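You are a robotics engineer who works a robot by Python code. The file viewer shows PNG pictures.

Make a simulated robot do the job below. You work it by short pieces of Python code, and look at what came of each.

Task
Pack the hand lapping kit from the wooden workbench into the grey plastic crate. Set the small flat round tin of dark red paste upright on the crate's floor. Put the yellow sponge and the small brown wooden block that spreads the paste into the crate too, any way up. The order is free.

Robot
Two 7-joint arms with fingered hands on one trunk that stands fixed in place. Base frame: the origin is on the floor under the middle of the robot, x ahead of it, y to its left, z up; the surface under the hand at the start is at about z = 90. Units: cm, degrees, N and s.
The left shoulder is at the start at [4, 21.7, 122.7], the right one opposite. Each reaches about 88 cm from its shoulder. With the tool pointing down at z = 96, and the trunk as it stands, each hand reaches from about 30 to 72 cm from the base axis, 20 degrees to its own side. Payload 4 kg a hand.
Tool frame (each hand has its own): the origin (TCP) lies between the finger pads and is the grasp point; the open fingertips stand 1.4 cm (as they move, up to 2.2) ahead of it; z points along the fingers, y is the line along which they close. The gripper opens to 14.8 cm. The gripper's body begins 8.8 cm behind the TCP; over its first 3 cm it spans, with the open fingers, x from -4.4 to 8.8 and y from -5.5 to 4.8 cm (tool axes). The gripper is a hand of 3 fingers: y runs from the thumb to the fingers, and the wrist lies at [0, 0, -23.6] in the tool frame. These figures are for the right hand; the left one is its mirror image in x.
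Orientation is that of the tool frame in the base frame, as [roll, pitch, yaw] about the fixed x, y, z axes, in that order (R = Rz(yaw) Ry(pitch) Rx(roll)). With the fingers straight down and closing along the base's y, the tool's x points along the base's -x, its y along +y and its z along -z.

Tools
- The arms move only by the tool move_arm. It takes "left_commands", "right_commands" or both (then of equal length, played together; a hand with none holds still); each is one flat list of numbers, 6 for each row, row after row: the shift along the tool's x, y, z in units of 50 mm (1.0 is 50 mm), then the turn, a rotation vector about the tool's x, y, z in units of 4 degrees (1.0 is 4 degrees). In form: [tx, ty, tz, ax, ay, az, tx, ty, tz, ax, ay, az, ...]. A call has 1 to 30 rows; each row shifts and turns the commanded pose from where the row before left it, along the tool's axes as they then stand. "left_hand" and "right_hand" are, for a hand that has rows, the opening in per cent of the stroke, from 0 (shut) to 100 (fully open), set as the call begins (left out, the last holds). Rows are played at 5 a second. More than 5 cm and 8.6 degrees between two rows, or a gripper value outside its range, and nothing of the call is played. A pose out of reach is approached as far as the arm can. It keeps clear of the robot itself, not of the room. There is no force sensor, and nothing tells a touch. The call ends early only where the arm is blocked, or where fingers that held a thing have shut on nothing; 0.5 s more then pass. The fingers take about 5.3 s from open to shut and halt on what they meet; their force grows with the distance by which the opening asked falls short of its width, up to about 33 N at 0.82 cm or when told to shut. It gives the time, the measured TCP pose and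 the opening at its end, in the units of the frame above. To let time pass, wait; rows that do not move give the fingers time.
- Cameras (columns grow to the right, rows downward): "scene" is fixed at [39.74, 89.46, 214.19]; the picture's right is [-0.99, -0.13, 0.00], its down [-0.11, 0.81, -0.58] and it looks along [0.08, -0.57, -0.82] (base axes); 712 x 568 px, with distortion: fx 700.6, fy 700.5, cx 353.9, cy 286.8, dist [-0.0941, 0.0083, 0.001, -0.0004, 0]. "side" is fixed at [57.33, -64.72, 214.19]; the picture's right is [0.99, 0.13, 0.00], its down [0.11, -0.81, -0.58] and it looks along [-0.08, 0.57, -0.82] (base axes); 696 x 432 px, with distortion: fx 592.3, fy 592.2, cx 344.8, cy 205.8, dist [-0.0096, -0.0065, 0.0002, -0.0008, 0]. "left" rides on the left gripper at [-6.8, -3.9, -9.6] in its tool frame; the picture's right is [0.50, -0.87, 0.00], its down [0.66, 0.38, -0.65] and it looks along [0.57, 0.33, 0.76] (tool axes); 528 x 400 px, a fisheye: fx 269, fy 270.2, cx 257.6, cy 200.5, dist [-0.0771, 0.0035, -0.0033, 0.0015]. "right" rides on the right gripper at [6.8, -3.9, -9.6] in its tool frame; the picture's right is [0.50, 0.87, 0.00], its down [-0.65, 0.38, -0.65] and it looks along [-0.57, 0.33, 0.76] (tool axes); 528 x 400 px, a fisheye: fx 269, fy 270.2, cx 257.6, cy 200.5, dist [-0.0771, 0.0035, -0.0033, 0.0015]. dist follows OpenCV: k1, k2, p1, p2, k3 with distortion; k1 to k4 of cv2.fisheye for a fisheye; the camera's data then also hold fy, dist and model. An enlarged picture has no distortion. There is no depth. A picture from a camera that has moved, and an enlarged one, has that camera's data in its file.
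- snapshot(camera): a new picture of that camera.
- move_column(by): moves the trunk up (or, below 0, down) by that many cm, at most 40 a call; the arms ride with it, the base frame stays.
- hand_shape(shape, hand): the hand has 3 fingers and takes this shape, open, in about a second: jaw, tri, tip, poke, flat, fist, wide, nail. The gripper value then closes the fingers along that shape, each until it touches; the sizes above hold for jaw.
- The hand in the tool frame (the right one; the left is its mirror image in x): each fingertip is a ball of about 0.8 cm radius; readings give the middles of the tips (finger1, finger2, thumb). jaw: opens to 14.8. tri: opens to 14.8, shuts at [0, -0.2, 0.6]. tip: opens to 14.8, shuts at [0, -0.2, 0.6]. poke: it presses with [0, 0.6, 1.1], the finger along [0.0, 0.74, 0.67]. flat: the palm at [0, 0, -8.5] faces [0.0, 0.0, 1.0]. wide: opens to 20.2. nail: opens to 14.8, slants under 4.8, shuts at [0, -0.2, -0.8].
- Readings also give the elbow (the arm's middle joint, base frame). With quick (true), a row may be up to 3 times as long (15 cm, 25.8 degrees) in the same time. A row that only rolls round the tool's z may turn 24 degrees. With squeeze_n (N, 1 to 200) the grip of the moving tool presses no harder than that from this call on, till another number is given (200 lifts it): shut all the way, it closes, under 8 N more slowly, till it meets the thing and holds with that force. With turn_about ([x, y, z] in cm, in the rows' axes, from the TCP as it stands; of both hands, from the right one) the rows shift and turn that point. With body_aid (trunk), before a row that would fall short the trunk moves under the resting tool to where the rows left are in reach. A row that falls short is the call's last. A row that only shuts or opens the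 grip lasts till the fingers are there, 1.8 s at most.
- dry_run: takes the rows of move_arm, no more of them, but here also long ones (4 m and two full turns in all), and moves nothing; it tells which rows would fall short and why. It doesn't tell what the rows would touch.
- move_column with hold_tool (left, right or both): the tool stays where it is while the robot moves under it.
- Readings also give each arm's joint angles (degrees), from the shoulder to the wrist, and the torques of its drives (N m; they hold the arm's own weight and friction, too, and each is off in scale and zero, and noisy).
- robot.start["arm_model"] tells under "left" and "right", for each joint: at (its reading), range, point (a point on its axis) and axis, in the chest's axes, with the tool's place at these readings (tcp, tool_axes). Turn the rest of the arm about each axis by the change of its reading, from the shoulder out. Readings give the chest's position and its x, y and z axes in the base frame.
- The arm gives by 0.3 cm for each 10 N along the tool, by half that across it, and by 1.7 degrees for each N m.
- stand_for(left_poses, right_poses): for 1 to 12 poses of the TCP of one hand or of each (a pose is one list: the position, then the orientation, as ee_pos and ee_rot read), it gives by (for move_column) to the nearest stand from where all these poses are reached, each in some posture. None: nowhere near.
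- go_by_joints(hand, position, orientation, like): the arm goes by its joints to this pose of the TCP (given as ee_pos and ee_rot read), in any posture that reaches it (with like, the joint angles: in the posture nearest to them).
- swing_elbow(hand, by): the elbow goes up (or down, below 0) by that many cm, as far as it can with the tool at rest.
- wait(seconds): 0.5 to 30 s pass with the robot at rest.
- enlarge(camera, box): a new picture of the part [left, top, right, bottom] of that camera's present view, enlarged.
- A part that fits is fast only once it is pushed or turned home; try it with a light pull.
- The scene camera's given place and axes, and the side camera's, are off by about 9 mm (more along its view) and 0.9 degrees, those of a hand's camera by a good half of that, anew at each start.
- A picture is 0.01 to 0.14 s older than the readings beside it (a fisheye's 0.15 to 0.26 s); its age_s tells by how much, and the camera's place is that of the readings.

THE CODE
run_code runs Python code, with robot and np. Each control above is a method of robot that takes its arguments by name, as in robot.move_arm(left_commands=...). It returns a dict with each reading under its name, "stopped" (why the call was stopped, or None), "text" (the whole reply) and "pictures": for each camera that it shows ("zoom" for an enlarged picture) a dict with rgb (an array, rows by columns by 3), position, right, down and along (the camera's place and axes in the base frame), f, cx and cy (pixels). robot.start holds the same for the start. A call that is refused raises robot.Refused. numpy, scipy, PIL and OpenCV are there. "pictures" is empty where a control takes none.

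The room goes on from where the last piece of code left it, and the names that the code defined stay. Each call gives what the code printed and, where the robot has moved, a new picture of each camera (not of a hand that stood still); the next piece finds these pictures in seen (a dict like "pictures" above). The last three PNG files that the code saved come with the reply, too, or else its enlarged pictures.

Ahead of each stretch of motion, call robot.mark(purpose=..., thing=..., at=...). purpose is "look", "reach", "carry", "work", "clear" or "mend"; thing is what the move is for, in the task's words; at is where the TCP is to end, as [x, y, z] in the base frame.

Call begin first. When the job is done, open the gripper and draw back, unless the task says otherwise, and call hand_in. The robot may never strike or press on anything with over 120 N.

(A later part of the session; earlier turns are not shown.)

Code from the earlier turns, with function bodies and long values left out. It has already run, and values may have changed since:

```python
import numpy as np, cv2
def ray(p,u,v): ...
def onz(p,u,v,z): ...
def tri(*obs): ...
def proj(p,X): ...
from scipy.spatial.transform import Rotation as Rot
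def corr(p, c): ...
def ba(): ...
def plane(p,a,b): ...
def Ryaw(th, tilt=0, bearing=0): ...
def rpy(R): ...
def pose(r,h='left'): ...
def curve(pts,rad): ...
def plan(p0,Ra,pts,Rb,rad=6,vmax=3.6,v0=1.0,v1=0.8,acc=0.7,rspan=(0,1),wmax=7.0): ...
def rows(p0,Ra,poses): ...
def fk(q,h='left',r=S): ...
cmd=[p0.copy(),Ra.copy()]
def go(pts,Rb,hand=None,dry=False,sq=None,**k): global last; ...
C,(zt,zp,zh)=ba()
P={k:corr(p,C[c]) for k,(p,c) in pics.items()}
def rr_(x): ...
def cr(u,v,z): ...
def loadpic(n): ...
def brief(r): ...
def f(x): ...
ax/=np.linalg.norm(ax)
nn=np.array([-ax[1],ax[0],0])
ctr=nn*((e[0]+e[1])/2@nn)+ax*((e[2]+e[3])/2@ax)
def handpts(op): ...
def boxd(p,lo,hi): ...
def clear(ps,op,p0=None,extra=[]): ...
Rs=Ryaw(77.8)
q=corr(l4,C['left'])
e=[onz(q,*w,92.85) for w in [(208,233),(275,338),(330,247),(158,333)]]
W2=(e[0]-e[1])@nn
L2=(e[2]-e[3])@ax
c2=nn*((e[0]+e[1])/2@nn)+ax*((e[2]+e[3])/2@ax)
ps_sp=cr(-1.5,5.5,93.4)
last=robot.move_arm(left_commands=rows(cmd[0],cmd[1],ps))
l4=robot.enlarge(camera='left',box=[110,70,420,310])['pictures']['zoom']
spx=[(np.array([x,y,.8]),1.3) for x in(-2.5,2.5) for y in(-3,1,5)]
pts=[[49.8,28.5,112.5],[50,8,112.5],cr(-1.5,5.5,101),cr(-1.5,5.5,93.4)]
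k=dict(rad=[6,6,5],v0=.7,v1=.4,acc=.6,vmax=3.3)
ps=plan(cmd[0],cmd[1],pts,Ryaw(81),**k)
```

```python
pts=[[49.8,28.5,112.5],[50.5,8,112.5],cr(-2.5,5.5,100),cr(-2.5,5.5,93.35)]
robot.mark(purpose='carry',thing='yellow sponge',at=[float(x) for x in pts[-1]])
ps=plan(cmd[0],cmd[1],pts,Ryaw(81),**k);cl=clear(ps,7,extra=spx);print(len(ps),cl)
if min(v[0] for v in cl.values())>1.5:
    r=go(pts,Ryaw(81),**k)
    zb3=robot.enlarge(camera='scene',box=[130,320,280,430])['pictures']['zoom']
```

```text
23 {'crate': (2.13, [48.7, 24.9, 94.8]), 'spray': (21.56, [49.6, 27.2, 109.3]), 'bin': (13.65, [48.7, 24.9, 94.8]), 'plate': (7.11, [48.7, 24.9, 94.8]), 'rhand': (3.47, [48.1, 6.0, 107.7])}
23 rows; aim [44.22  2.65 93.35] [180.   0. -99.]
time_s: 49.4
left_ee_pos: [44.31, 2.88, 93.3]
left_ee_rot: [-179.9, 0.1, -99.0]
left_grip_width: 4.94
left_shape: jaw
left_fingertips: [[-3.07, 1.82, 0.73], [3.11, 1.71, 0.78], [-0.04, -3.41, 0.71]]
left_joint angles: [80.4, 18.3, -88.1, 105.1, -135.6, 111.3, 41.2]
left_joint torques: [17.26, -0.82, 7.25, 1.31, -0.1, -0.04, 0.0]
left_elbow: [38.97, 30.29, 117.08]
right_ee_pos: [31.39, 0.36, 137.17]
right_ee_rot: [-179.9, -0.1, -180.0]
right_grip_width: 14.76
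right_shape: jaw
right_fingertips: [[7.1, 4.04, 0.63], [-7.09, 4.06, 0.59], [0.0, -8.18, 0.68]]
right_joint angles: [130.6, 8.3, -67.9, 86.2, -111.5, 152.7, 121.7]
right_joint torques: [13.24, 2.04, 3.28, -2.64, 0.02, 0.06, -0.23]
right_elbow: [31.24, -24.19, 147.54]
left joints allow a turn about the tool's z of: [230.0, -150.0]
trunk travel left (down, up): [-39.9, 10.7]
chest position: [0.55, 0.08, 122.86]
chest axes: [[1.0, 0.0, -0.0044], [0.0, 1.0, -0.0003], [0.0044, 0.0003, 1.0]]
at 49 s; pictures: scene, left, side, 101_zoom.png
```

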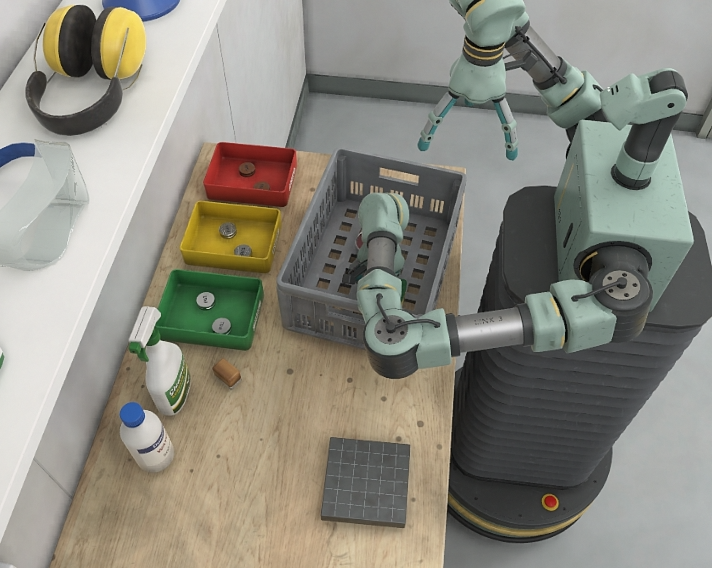

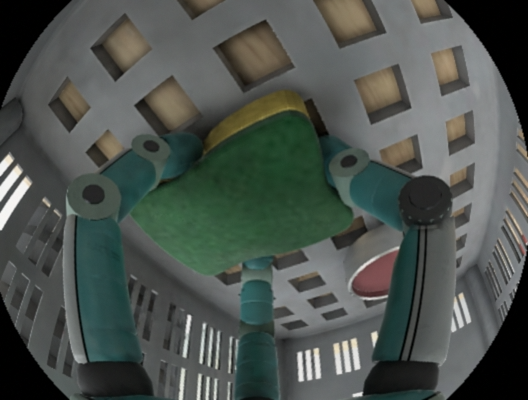

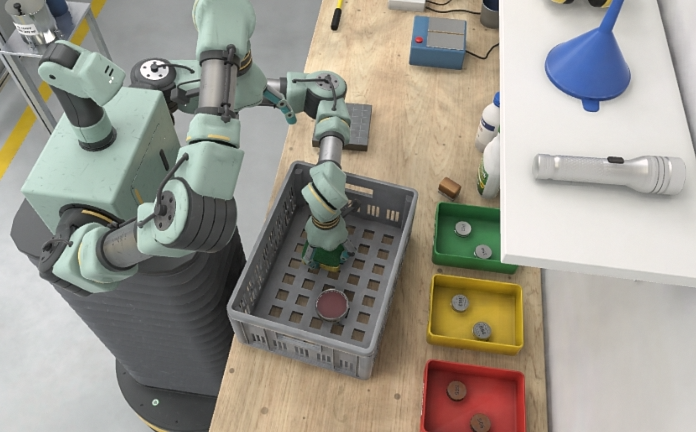

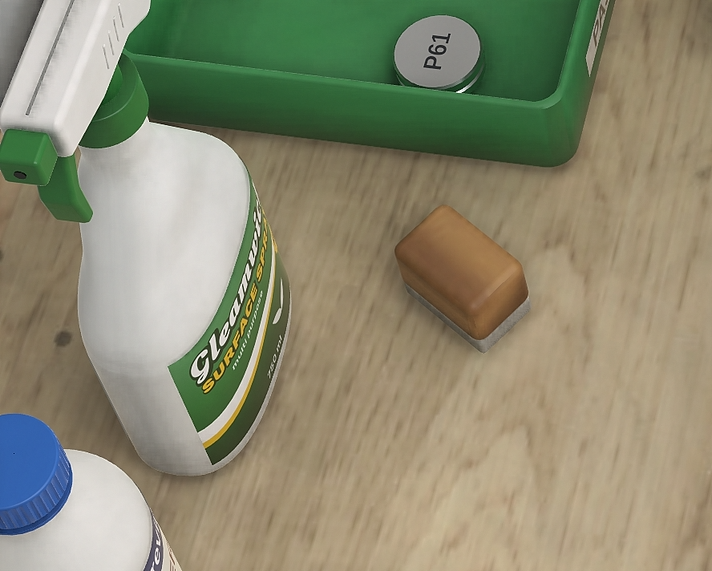

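```python
robot.mark(purpose='clear',thing='yellow sponge',at=[float(x) for x in cmd[0]])
last=robot.move_arm(left_commands=[0]*6,left_hand=65);brief(last)
l4=robot.enlarge(camera='left',box=[110,70,420,310])['pictures']['zoom']
bt=np.array([tri((P['zb1'],*a),(P['zb2'],*b))[0] for a,b in [((309,168),(384,267)),((236,236),(423,219)),((352,325),(321,155)),((425,258),(276,203))]])
print(bt,bt.mean(0))
bax=np.array([np.cos(np.radians(-32)),np.sin(np.radians(-32)),0])
gb=bt.mean(0)+bax*.55+[-.12,0,0];gb[2]=92.85
Rb=Ryaw(178,12,4)
pts=[cr(-2.3,5.5,101),[52,8.5,112.5],[62,25,113],gb-Rb[:,2]*13,gb-Rb[:,2]*7]
k=dict(rad=[6,7,6,4],v0=.8,v1=.7,vmax=3.6,rspan=(.1,.9))
ps=plan(cmd[0],cmd[1],pts,Rb,**k);print(len(ps),clear(ps,9.6),gb)
print(robot.dry_run(left_commands=rows(cmd[0],cmd[1],ps+[(gb,Rb),(gb+[.7,0,0],Rb)]))['text'])
```

```text
50.5 [44.28, 2.88, 93.31] [-179.8, 0.2, -99.0] 9.72 [[-4.95, 2.77, 0.6], [4.94, 2.75, 0.48], [-0.01, -5.66, 0.62]] None
[[72.99 24.25 93.89]
 [74.41 26.64 93.88]
 [70.58 28.97 93.95]
 [69.07 26.61 93.86]] [71.76 26.62 93.89]
24 {'crate': (2.87, [51.8, 9.1, 111.0]), 'spray': (3.49, [70.7, 26.2, 99.7]), 'bin': (3.55, [70.7, 26.2, 99.7]), 'plate': (18.56, [70.7, 26.2, 99.7]), 'rhand': (3.44, [48.8, 6.0, 107.6])} [72.11 26.32 92.85]
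every row is in reach
left fingertips at the last pose, as now bent (base frame): [[68.0, 23.9, 91.1], [77.6, 23.5, 93.1], [73.1, 32.1, 92.3]]
at 51 s; pictures: scene, left, side, 104_zoom.png
```

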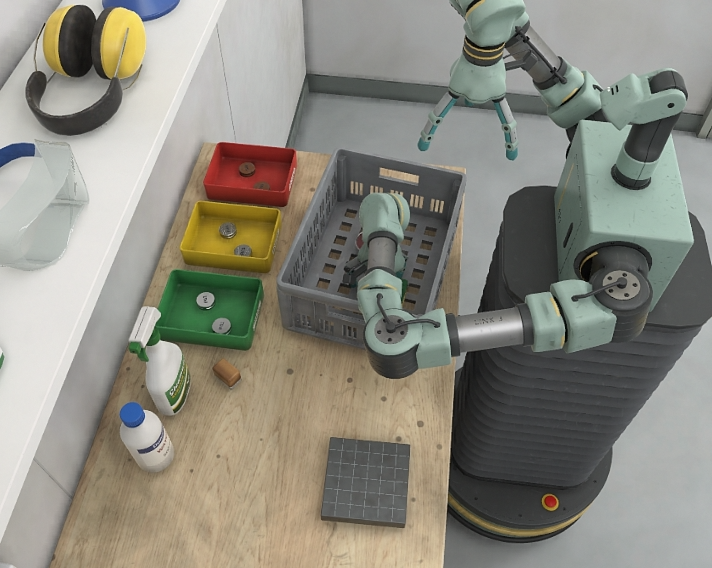

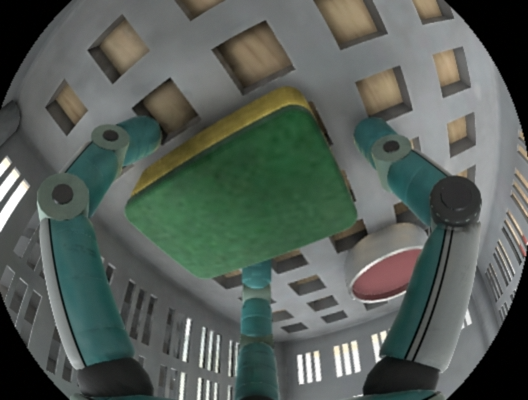

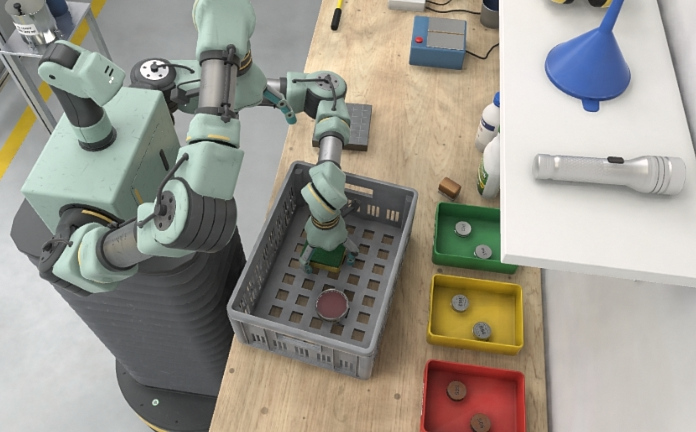

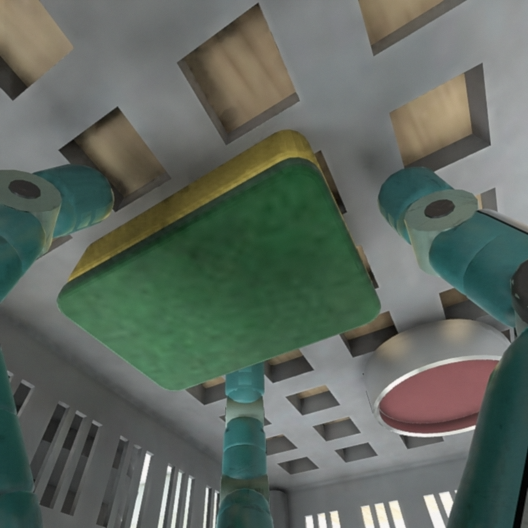

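```python
robot.mark(purpose='reach',thing='small brown wooden block',at=[float(x) for x in gb])
r=go(pts,Rb,**k)
l5=robot.enlarge(camera='left',box=[160,50,360,210])['pictures']['zoom']
s5=robot.enlarge(camera='side',box=[380,110,520,220])['pictures']['zoom']
```

```text
24 rows; aim [70.66 26.22 99.7 ] [-178.73  -11.93   -2.13]
time_s: 56.2
left_ee_pos: [70.58, 26.61, 99.4]
left_ee_rot: [-178.9, -12.0, -2.2]
left_grip_width: 9.77
left_shape: jaw
left_fingertips: [[-4.95, 2.77, 0.6], [4.94, 2.75, 0.48], [-0.01, -5.66, 0.62]]
left_joint angles: [84.4, 24.0, -73.2, 48.0, -141.6, 104.0, 77.5]
left_joint torques: [21.53, -0.41, 5.31, 1.21, -0.06, -0.07, -0.05]
left_elbow: [38.37, 34.17, 120.24]
right_ee_pos: [31.4, 0.38, 136.96]
right_ee_rot: [-179.9, -0.1, -180.0]
right_grip_width: 14.76
right_shape: jaw
right_fingertips: [[7.1, 4.04, 0.63], [-7.09, 4.06, 0.59], [0.0, -8.18, 0.68]]
right_joint angles: [130.8, 8.3, -67.9, 86.1, -111.4, 152.8, 121.5]
right_joint torques: [12.71, 2.01, 3.07, -2.74, 0.06, 0.06, -0.26]
right_elbow: [31.04, -23.84, 147.52]
left joints allow a turn about the tool's z of: [250.0, -100.0]
trunk travel left (down, up): [-39.9, 10.7]
chest position: [0.54, 0.21, 122.77]
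chest axes: [[1.0, 0.0, -0.0049], [0.0, 1.0, -0.0009], [0.0049, 0.0009, 1.0]]
at 56 s; pictures: scene, left, side, 109_zoom.png, 110_zoom.png
```

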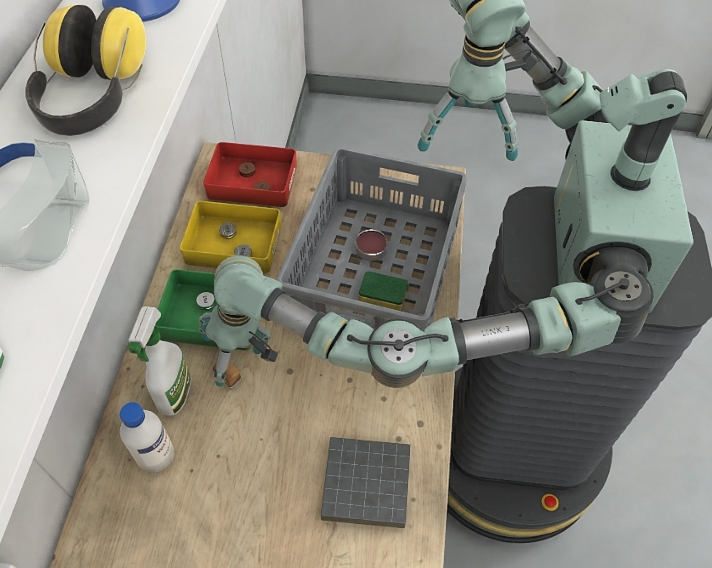

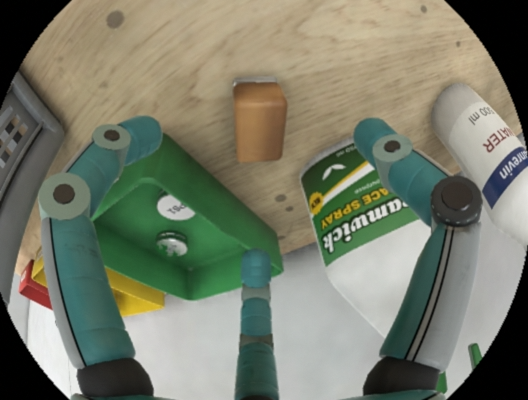

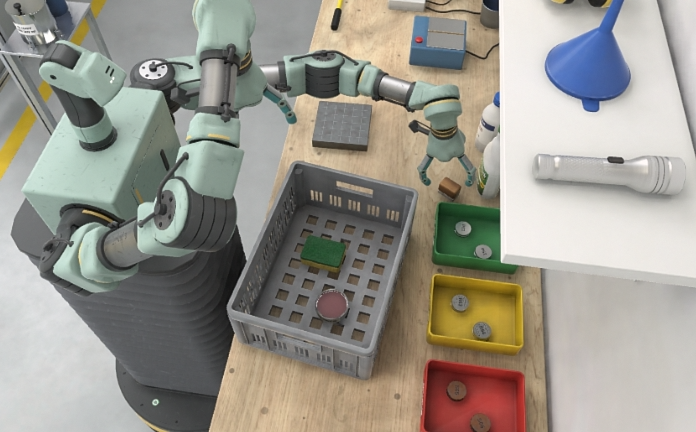

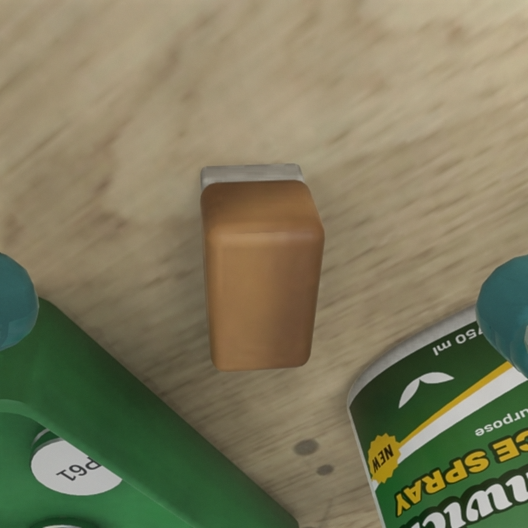

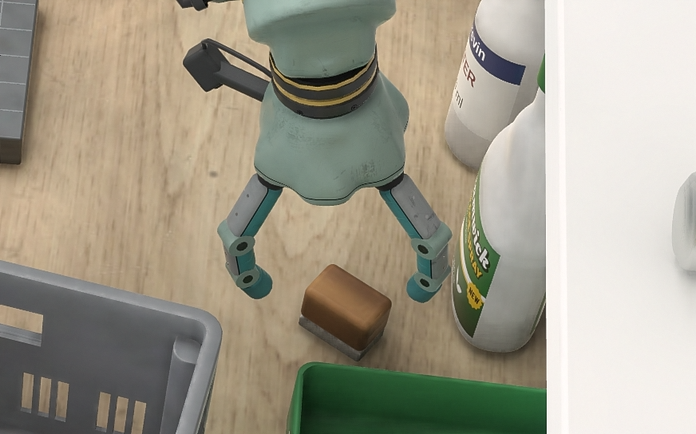

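```python
q=corr(l5,C['left'])
e=np.array([onz(q,*w,93.75) for w in [(204,236),(325,233),(310,367),(212,371)]]);print(e,e.mean(0))
print([onz(q,*w,90.15) for w in [(201,166),(302,163)]])
pm,Rm=pose(last);err=pm-cmd[0];print('tracking',err)
bc=.65*e.mean(0)+.35*bt.mean(0)
gb=bc+bax*.55+[-.12,0,0];gb[2]=92.85
aim=gb-err*.7
ps=plan(cmd[0],cmd[1],[aim],Rb,vmax=1.2,v0=.5,v1=.5);print(len(ps),gb,aim,clear(ps,6.4))
if np.linalg.norm((e.mean(0)-bt.mean(0))[:2])<.6:
    r=go([aim],Rb,hand=43,vmax=1.2,v0=.5,v1=.5)
    l5=robot.enlarge(camera='left',box=[140,90,380,280])['pictures']['zoom']
    s5=robot.enlarge(camera='side',box=[400,140,510,215])['pictures']['zoom']
```

```text
[[69.28 26.44 93.75]
 [71.05 29.09 93.75]
 [75.08 26.59 93.75]
 [73.26 23.94 93.75]] [72.17 26.51 93.75]
[array([69.24, 26.64, 90.15]), array([70.88, 29.19, 90.15])]
tracking [-0.08  0.39 -0.3 ]
8 [72.37 26.26 92.85] [72.43 25.99 93.06] {'crate': (7.49, [71.5, 26.1, 96.5]), 'spray': (2.77, [72.4, 26.0, 93.1]), 'bin': (1.78, [72.4, 26.0, 93.1]), 'plate': (15.58, [72.4, 26.0, 93.1]), 'rhand': (29.33, [70.7, 26.2, 99.5])}
8 rows; aim [72.43 25.99 93.06] [-178.73  -11.93   -2.13]
time_s: 59.0
left_ee_pos: [72.48, 26.08, 92.91]
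left_ee_rot: [-178.8, -12.0, -2.2]
left_grip_width: 6.31
left_shape: jaw
left_fingertips: [[-3.37, 1.99, 0.66], [3.35, 1.91, 0.58], [0.03, -3.98, 0.57]]
left_joint angles: [79.7, 17.3, -71.3, 33.2, -140.3, 93.7, 74.4]
left_joint torques: [21.78, 0.95, 4.16, 1.88, -0.14, -0.03, 0.03]
left_elbow: [39.27, 29.82, 117.58]
right_ee_pos: [31.41, 0.35, 136.96]
right_ee_rot: [-179.9, -0.1, -180.0]
right_grip_width: 14.76
right_shape: jaw
right_fingertips: [[7.1, 4.04, 0.63], [-7.09, 4.06, 0.59], [0.0, -8.18, 0.68]]
right_joint angles: [130.8, 8.3, -67.9, 86.1, -111.4, 152.8, 121.6]
right_joint torques: [12.97, 2.27, 3.46, -2.62, 0.01, 0.05, -0.19]
right_elbow: [31.04, -23.84, 147.52]
left joints allow a turn about the tool's z of: [250.0, -100.0]
trunk travel left (down, up): [-39.9, 10.7]
chest position: [0.55, 0.19, 122.77]
chest axes: [[1.0, 0.0, -0.0049], [0.0, 1.0, -0.0007], [0.0049, 0.0007, 1.0]]
at 59 s; pictures: scene, left, side, 114_zoom.png, 115_zoom.png
```

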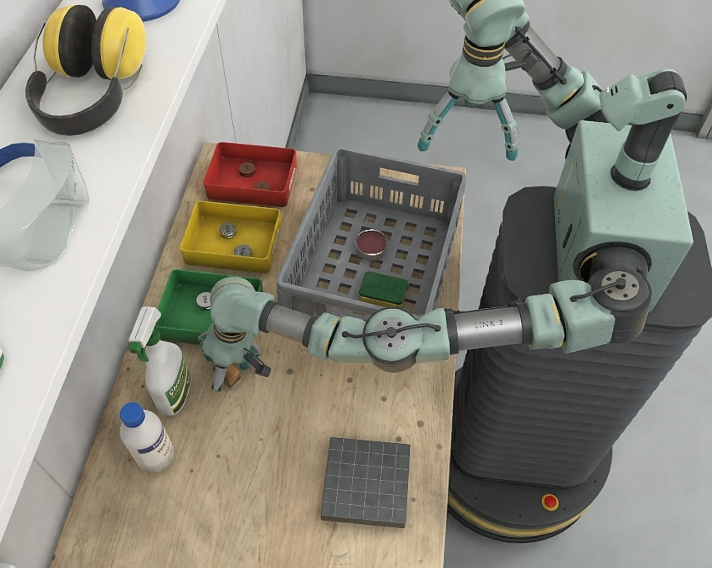

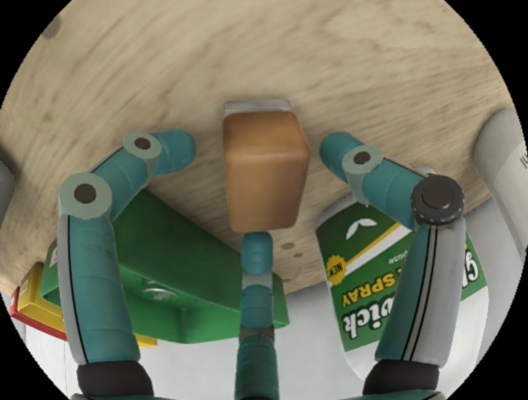

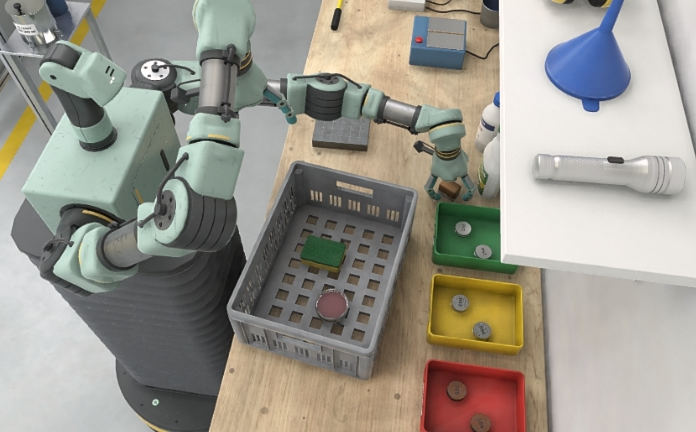

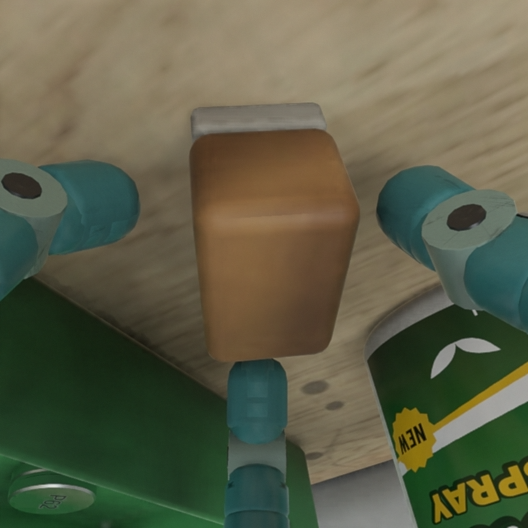

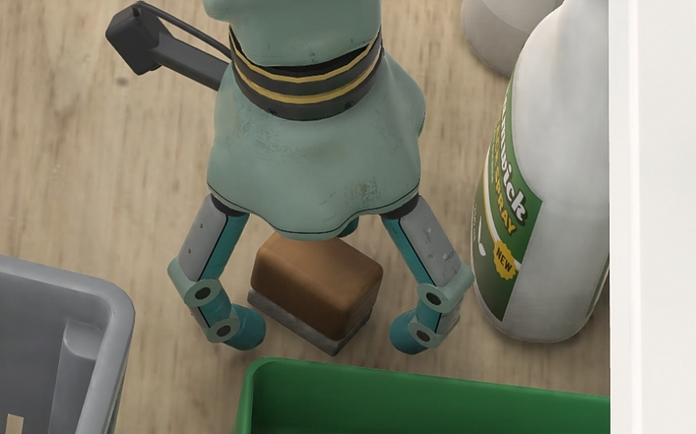

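```python
last=robot.move_arm(left_commands=[0]*12,left_hand=20);brief(last)
e1=robot.enlarge(camera='left',box=[140,90,380,280])['pictures']['zoom']
zpick=last['left_ee_pos'][2]
pb=cr(6.8,4.5,zpick+1.2)
if last['left_grip_width']>2.6:
    robot.mark(purpose='carry',thing='small brown wooden block',at=[float(x) for x in pb])
    ps=plan(cmd[0],cmd[1],[cmd[0]+[-.4,0,2]],Rb,vmax=.6,v0=.4,v1=.5)
    last=robot.move_arm(left_commands=rows(cmd[0],cmd[1],ps));cmd[0],cmd[1]=ps[-1];brief(last)
    e2=robot.enlarge(camera='left',box=[140,90,380,280])['pictures']['zoom']
    s5=robot.enlarge(camera='side',box=[400,140,510,215])['pictures']['zoom']
```

```text
60.4 [72.46, 26.06, 92.89] [-178.9, -11.9, -2.2] 3.26 [[-1.37, 1.56, 0.31], [0.74, 0.42, 0.0], [-0.05, -2.36, 0.47]] None
61.9 [71.92, 26.22, 95.06] [-178.8, -12.0, -2.1] 3.42 [[-2.1, 1.26, 0.52], [0.76, 0.41, -0.01], [-0.05, -2.36, 0.47]] None
at 62 s; pictures: scene, left, side, 118_zoom.png, 120_zoom.png, 121_zoom.png
```

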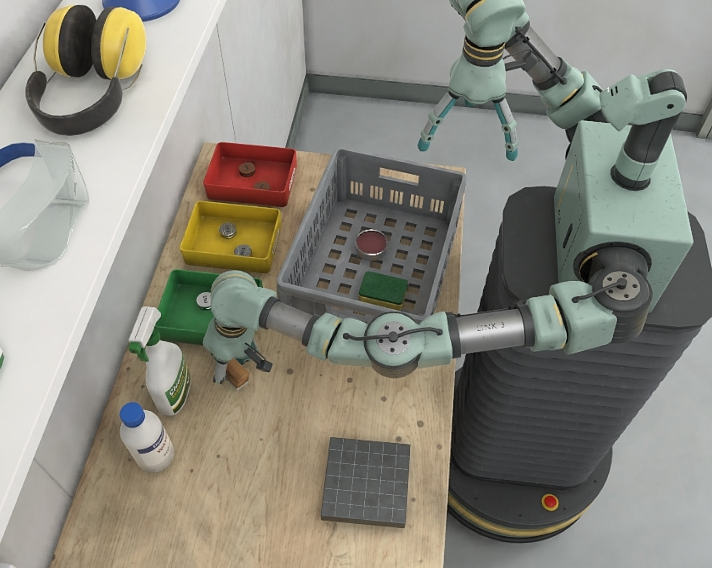

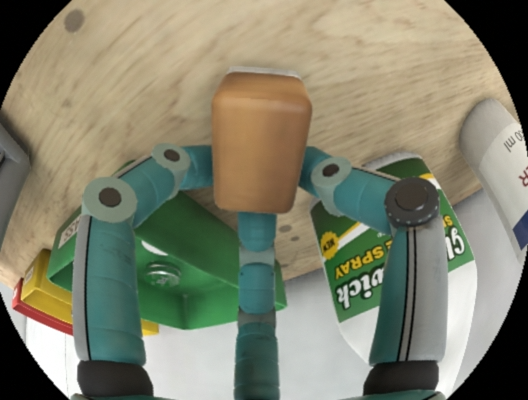

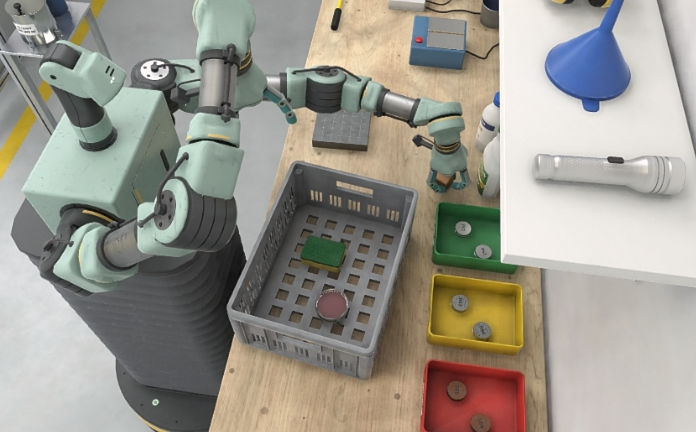

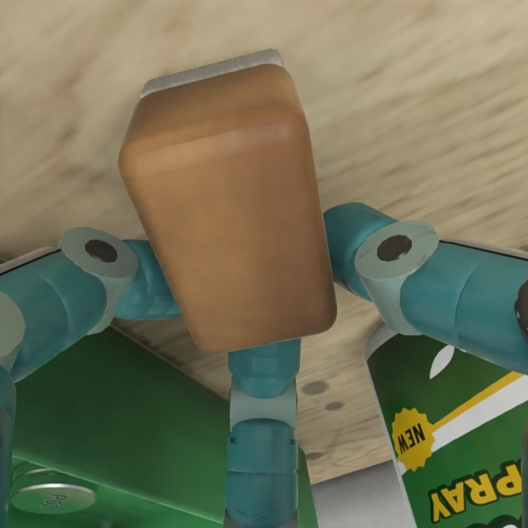

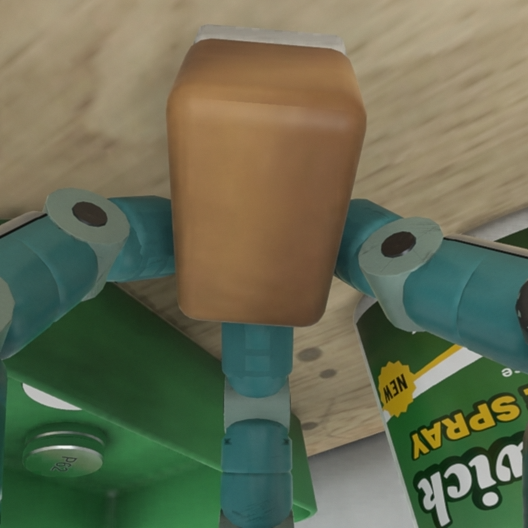

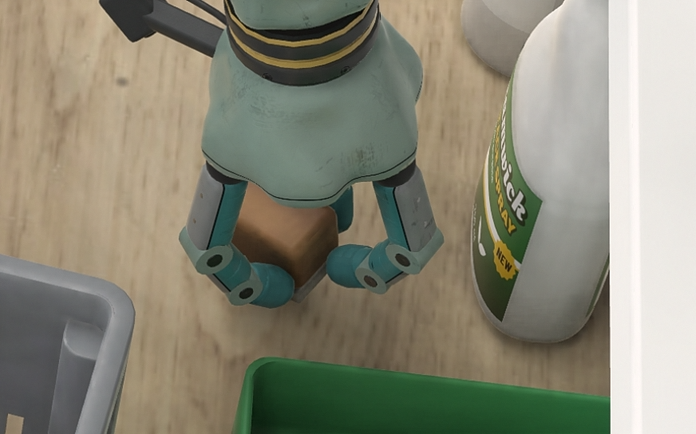

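```python
last=robot.wait(seconds=2.0);brief(last)
e3=robot.enlarge(camera='left',box=[140,90,380,280])['pictures']['zoom']
c5=robot.enlarge(camera='scene',box=[190,335,290,415])['pictures']['zoom']
r5=robot.enlarge(camera='right',box=[240,195,300,255])['pictures']['zoom']
```

```text
63.9 [71.92, 26.19, 95.05] [-178.9, -12.0, -2.2] 3.47 [[-2.13, 1.34, 0.58], [0.9, 0.59, 0.01], [-0.05, -2.36, 0.47]] None
at 64 s; pictures: scene, side, 124_zoom.png, 125_zoom.png, 126_zoom.png
```

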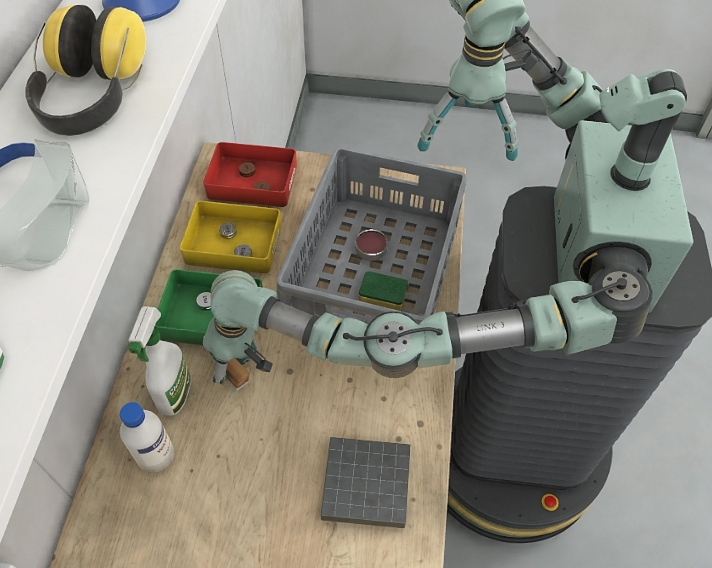

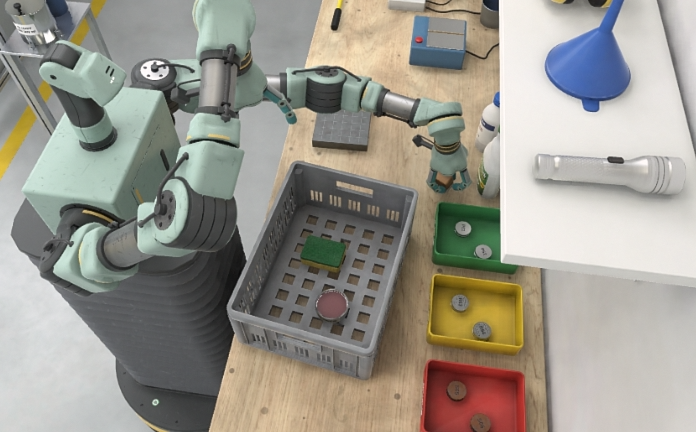

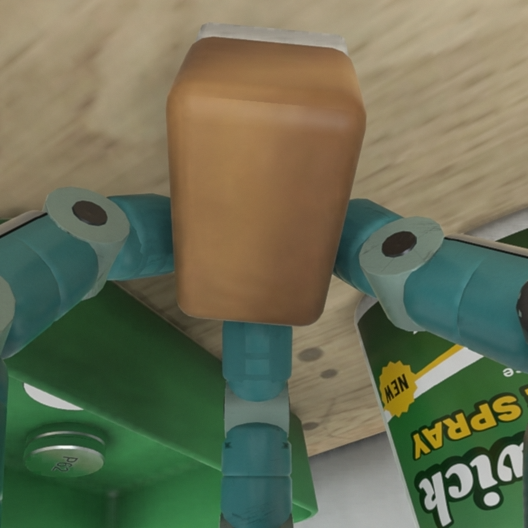

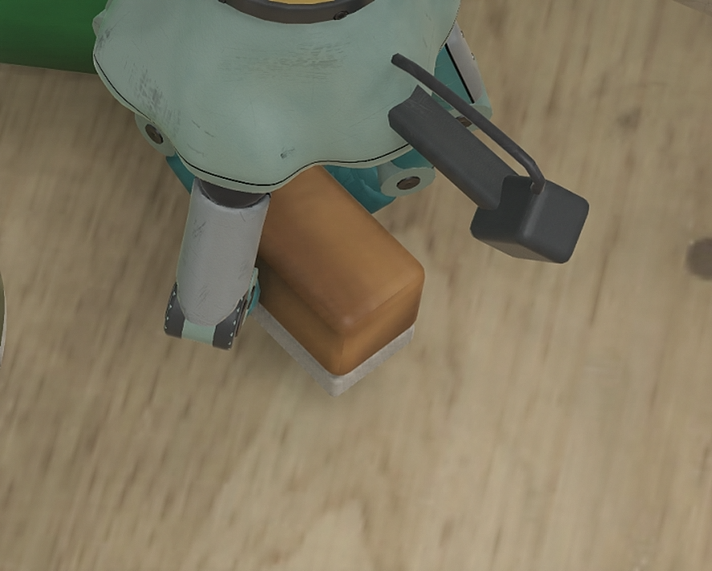

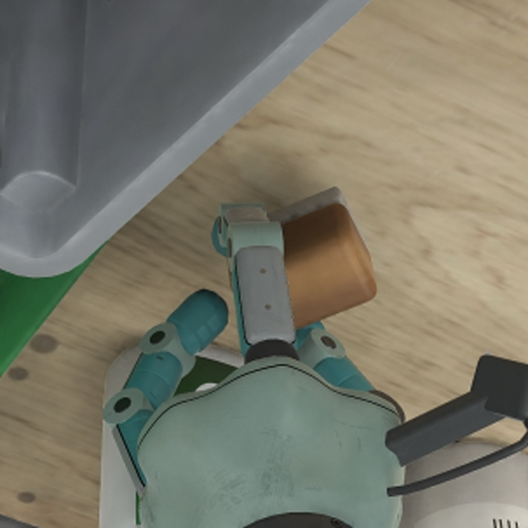

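```python
qe=corr(e3,C['left']);qc=corr(c5,C['scene']);qr=corr(r5,C['right'])
pm,Rm=pose(last)
cs=[]
for o in [((qe,348,35),(qc,335,397)),((qe,200,24),(qc,414,337),(qr,338,187)),((qe,362,112),(qc,345,326)),((qe,171,103),(qc,422,268))]:
    X,e_=tri(*o);cs.append(X);print(X,e_,'tool',Rm.T@(X-pm))
tips=pm+np.array(last['left_fingertips'])@Rm.T;print(tips)
endc=(cs[2]+cs[3])/2
far=[onz(qe,*w,endc[2]) for w in [(178,317),(322,325)]];print(far)
print('tips from free end',(tips-endc)@bax,'far end',(np.array(far)-endc)@bax)
```

```text
[68.8  30.43 92.96] [0.0, 0.0] tool [-3.65 -4.09  1.44]
[67.26 27.97 92.17] [0.05, 0.04, 0.02] tool [-5.22 -1.56  1.87]
[68.15 30.03 96.4 ] [0.05, 0.05] tool [-3.55 -3.73 -2.07]
[66.61 27.76 95.98] [0.0, 0.0] tool [-5.06 -1.4  -1.99]
[[69.91 24.94 94.01]
 [72.78 25.57 95.22]
 [72.05 28.56 94.62]]
[array([70.42, 24.88, 96.19]), array([72.81, 27.22, 96.19])]
tips from free end [4.25 6.35 4.14] far end [4.71 5.49]
at 64 s; pictures: none, as the robot has not moved
```

```python
Rq=Rot.from_euler('z',-60,degrees=True).as_matrix()@Rb
pb=cr(6.6,3.6,94.15)
bx=[(np.array(p_),.8) for p_ in [(-3.4,-3.6,1.2),(-4.7,-1.5,1.5),(-1,.5,2.2),(0,-1.5,2.2)]]
pts=[[68,26,104],[61,22,113],[55,6.5,113],cr(6.0,3.6,102),pb]
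k=dict(rad=[6,6,6,4],v0=.5,v1=.4,acc=.45,vmax=2.8,rspan=(.1,.8))
ps=plan(cmd[0],cmd[1],pts,Rq,**k);cl=clear(ps,3.5,extra=bx);print(len(ps),cl)
print(clear(ps,5.6)['crate'])
if len(ps)<=30 and min(v[0] for v in cl.values())>1.5:
    robot.mark(purpose='carry',thing='small brown wooden block',at=[float(x) for x in pb])
    r=go(pts,Rq,**k)
    e3=robot.enlarge(camera='left',box=[110,40,410,280])['pictures']['zoom']
    s3=robot.enlarge(camera='side',box=[270,210,430,330])['pictures']['zoom']
```

```text
28 {'crate': (2.11, [52.9, -0.6, 94.2]), 'spray': (3.48, [72.0, 26.0, 95.2]), 'bin': (2.76, [72.0, 26.0, 95.2]), 'plate': (16.42, [72.0, 26.0, 95.2]), 'rhand': (6.07, [54.1, 4.0, 108.9])}
(1.59, [52.9, -0.6, 94.2])
28 rows; aim [52.93 -0.6  94.15] [-178.73  -11.93  -62.13]
time_s: 70.5
left_ee_pos: [52.83, -0.41, 94.06]
left_ee_rot: [-178.9, -11.9, -61.9]
left_grip_width: 3.53
left_shape: jaw
left_fingertips: [[-2.12, 1.27, 0.47], [0.9, 0.59, 0.01], [-0.05, -2.36, 0.47]]
left_joint angles: [75.3, 16.5, -78.2, 92.2, -140.4, 104.5, 68.4]
left_joint torques: [19.26, -1.01, 7.51, 1.22, -0.01, -0.17, -0.1]
left_elbow: [38.95, 29.34, 114.32]
right_ee_pos: [31.3, 0.35, 137.15]
right_ee_rot: [-179.9, -0.1, -180.0]
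right_grip_width: 14.76
right_shape: jaw
right_fingertips: [[7.1, 4.04, 0.63], [-7.09, 4.06, 0.59], [0.0, -8.18, 0.68]]
right_joint angles: [130.6, 8.3, -67.9, 86.2, -111.5, 152.7, 121.7]
right_joint torques: [12.91, 2.07, 3.17, -2.75, 0.01, 0.05, -0.17]
right_elbow: [31.1, -24.26, 147.65]
left joints allow a turn about the tool's z of: [260.0, -120.0]
trunk travel left (down, up): [-39.9, 10.7]
chest position: [0.57, 0.11, 122.69]
chest axes: [[1.0, 0.0, -0.0045], [0.0, 1.0, -0.0002], [0.0045, 0.0002, 1.0]]
at 70 s; pictures: scene, left, side, 130_zoom.png, 131_zoom.png
```

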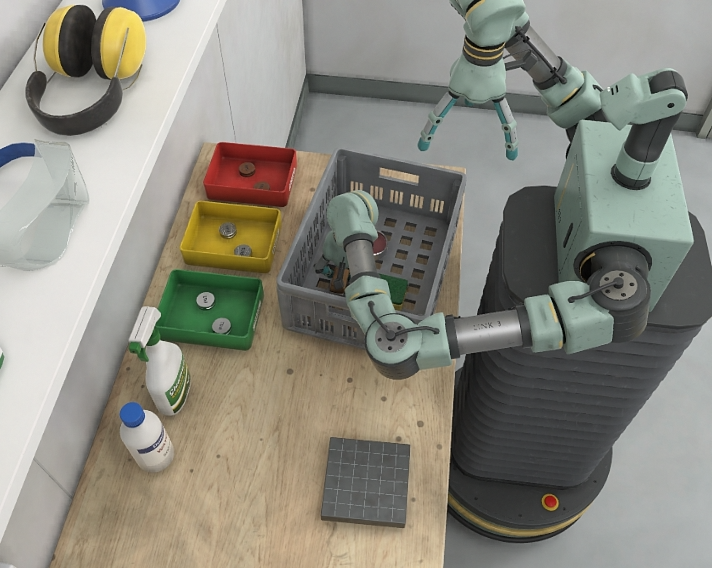

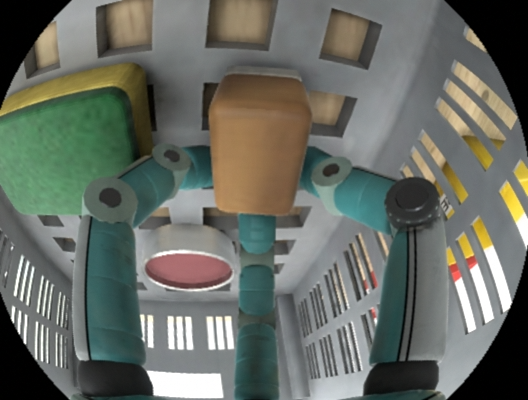

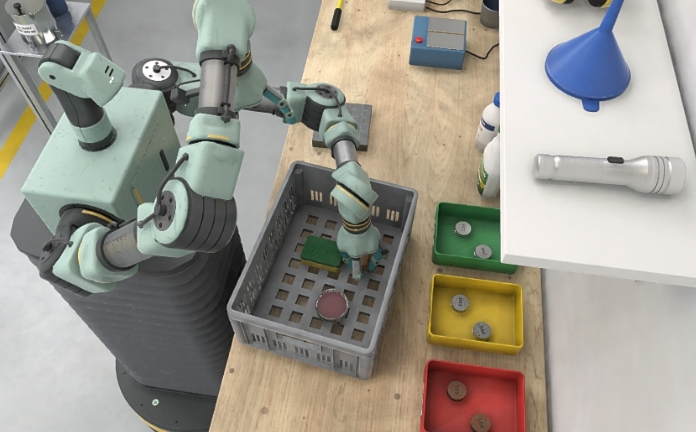

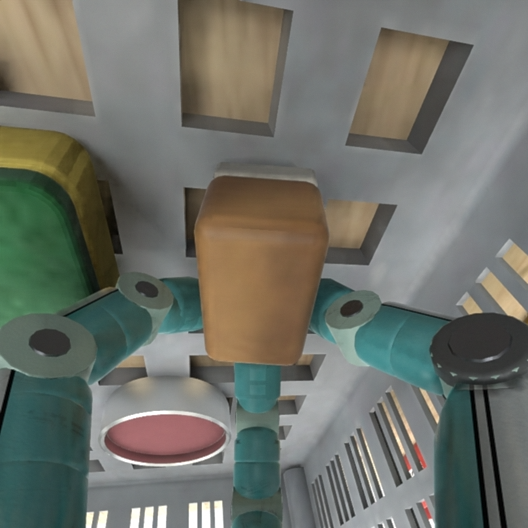

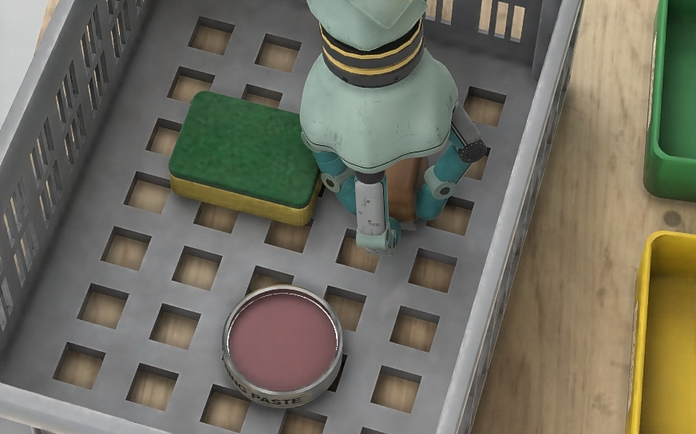

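```python
robot.mark(purpose='clear',thing='small brown wooden block',at=[53.,14.,118.])
last=robot.move_arm(left_commands=[0]*6,left_hand=39);brief(last)
e3=robot.enlarge(camera='left',box=[110,40,410,280])['pictures']['zoom']
pts=[cr(6.0,4,111),[53,14,118]]
k=dict(rad=7,v0=.7,v1=.8,vmax=3.3,rspan=(.3,1))
ps=plan(cmd[0],cmd[1],pts,Ryaw(118),**k);print(len(ps),clear(ps,5.8))
```

```text
71.9 [52.84, -0.42, 94.07] [-178.9, -11.9, -61.9] 5.77 [[-3.23, 1.87, 0.62], [3.1, 1.86, 0.63], [-0.01, -3.7, 0.6]] None
15 {'crate': (1.55, [52.9, -0.6, 94.4]), 'spray': (22.39, [53.0, 14.0, 118.0]), 'bin': (10.72, [52.9, -0.6, 94.4]), 'plate': (27.32, [52.9, -0.6, 94.4]), 'rhand': (5.13, [52.5, 1.2, 109.7])}
at 72 s; pictures: scene, left, side, 134_zoom.png
```

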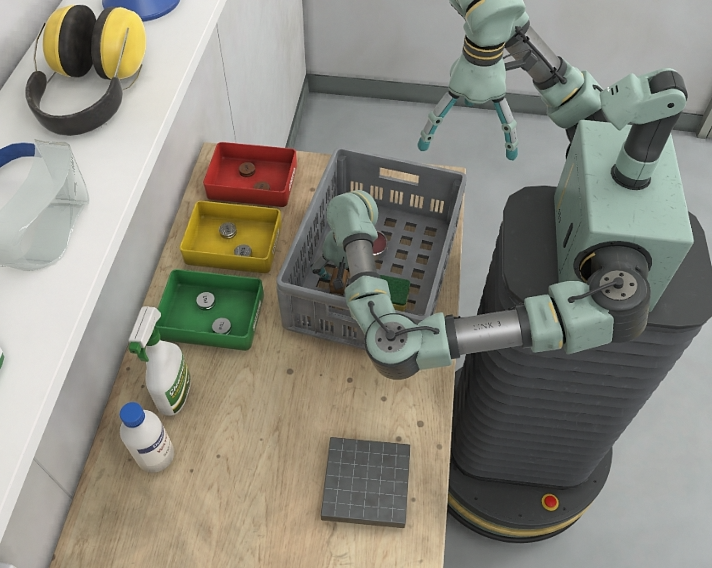

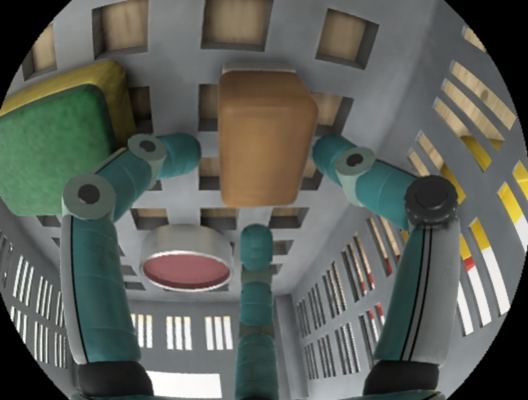

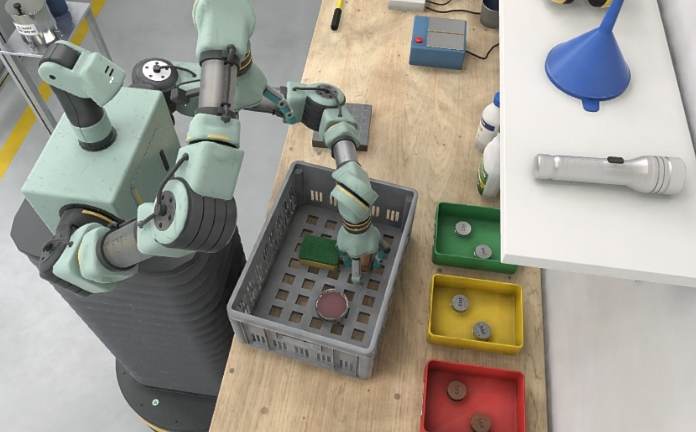

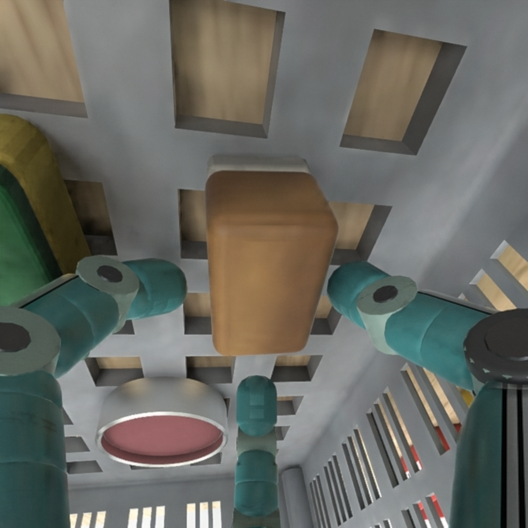

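```python
robot.mark(purpose='clear',thing='small brown wooden block',at=[48.,26.,120.])
r=go([cr(6.7,3.6,101),cr(6.0,6,112)],Rq,rad=4,v0=.7,v1=2.0,vmax=3.0)
if not r['stopped']:
    r=go([[52,8,118],[48,26,120]],Ryaw(118),hand=100,rad=6,v0=1.5,v1=.8,vmax=2.6)
f1=robot.enlarge(camera='side',box=[210,150,440,390])['pictures']['zoom']
f2=robot.enlarge(camera='right',box=[110,20,330,220])['pictures']['zoom']
```

```text
9 rows; aim [ 52.7    1.87 112.  ] [-178.73  -11.93  -62.13]
time_s: 74.3
left_ee_pos: [52.79, 1.89, 111.87]
left_ee_rot: [-178.9, -11.9, -61.9]
left_grip_width: 5.85
left_shape: jaw
left_fingertips: [[-3.23, 1.87, 0.62], [3.18, 1.82, 0.62], [-0.01, -3.7, 0.6]]
left_joint angles: [93.8, 18.4, -72.8, 91.4, -130.2, 119.4, 60.9]
left_joint torques: [19.56, -0.12, 7.25, 0.27, -0.01, -0.02, -0.05]
left_elbow: [39.39, 30.38, 126.5]
right_ee_pos: [31.31, 0.36, 137.16]
right_ee_rot: [-179.9, -0.1, -180.0]
right_grip_width: 14.76
right_shape: jaw
right_fingertips: [[7.1, 4.04, 0.63], [-7.09, 4.06, 0.59], [0.0, -8.18, 0.68]]
right_joint angles: [130.2, 8.4, -67.6, 86.7, -111.6, 152.5, 122.3]
right_joint torques: [13.17, 2.02, 3.28, -2.71, 0.09, 0.01, -0.26]
right_elbow: [31.17, -24.23, 147.52]
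left joints allow a turn about the tool's z of: [240.0, -130.0]
trunk travel left (down, up): [-39.9, 10.7]
chest position: [0.53, 0.05, 123.09]
chest axes: [[1.0, 0.0, -0.0045], [0.0, 1.0, -0.0003], [0.0045, 0.0003, 1.0]]
14 rows; aim [ 48.  26. 120.] [180.   0. -62.]
time_s: 78.3
left_ee_pos: [47.95, 26.03, 119.85]
left_ee_rot: [-180.0, -0.1, -61.9]
left_grip_width: 14.66
left_shape: jaw
left_fingertips: [[-7.16, 4.12, 0.56], [7.11, 4.09, 0.55], [0.04, -8.24, 0.53]]
left_joint angles: [113.9, 44.9, -87.2, 95.0, -122.9, 137.2, 29.7]
left_joint torques: [15.25, -3.77, 7.24, -1.05, 0.0, -0.03, 0.05]
left_elbow: [29.74, 45.3, 134.24]
right_ee_pos: [31.54, 0.52, 137.12]
right_ee_rot: [-179.9, -0.1, -180.0]
right_grip_width: 14.76
right_shape: jaw
right_fingertips: [[7.1, 4.04, 0.63], [-7.09, 4.06, 0.59], [0.0, -8.18, 0.68]]
right_joint angles: [130.6, 8.4, -67.9, 86.2, -111.5, 152.7, 121.6]
right_joint torques: [13.03, 1.59, 3.3, -2.73, 0.04, 0.03, -0.26]
right_elbow: [31.11, -23.88, 147.75]
left joints allow a turn about the tool's z of: [210.0, -160.0]
trunk travel left (down, up): [-39.9, 10.7]
chest position: [0.5, 0.13, 122.72]
chest axes: [[1.0, 0.0, -0.0042], [0.0, 1.0, -0.0013], [0.0042, 0.0013, 1.0]]
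at 78 s; pictures: scene, left, side, 140_zoom.png, 141_zoom.png
```

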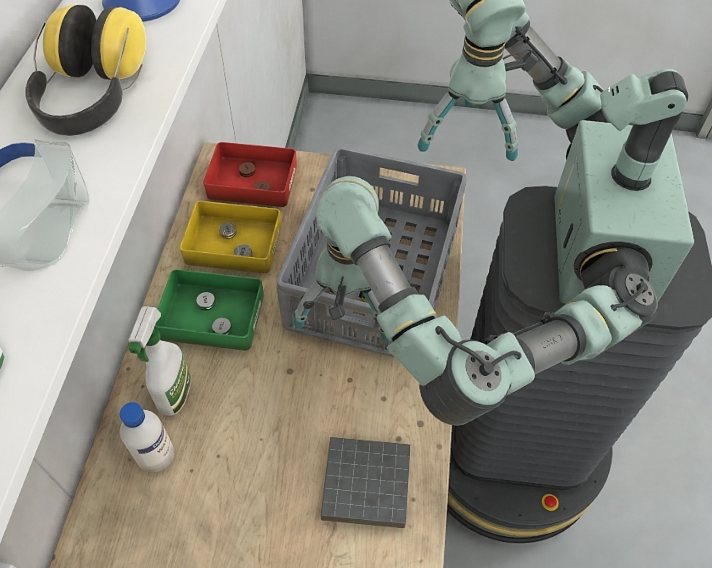

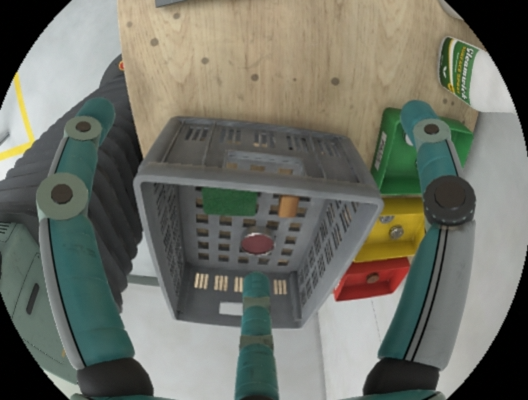

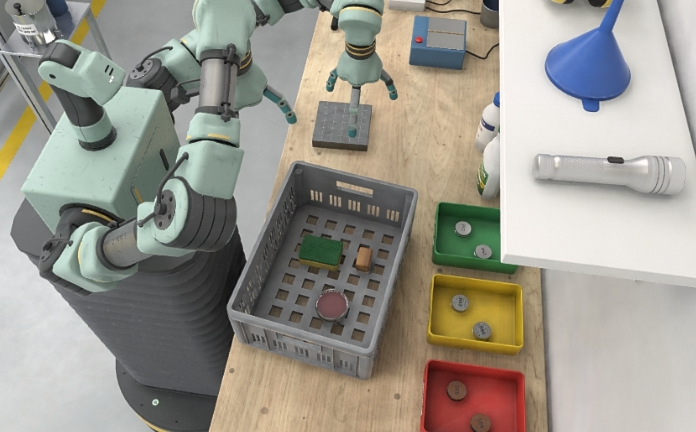

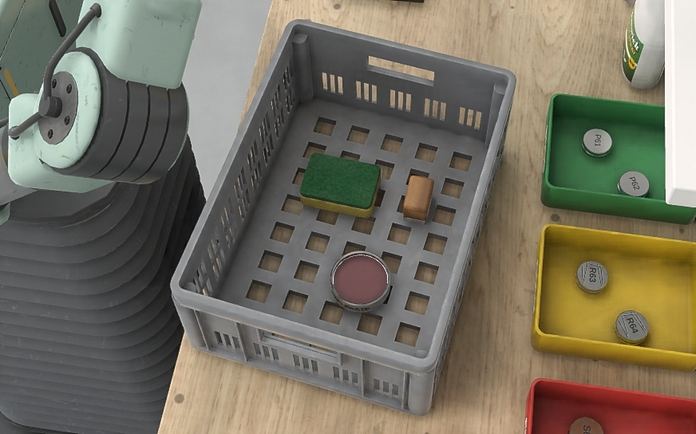

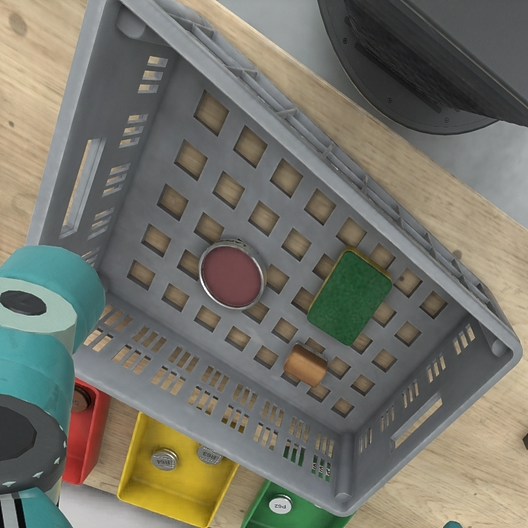

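Request:
hand_in()

```text
Handed in.
```

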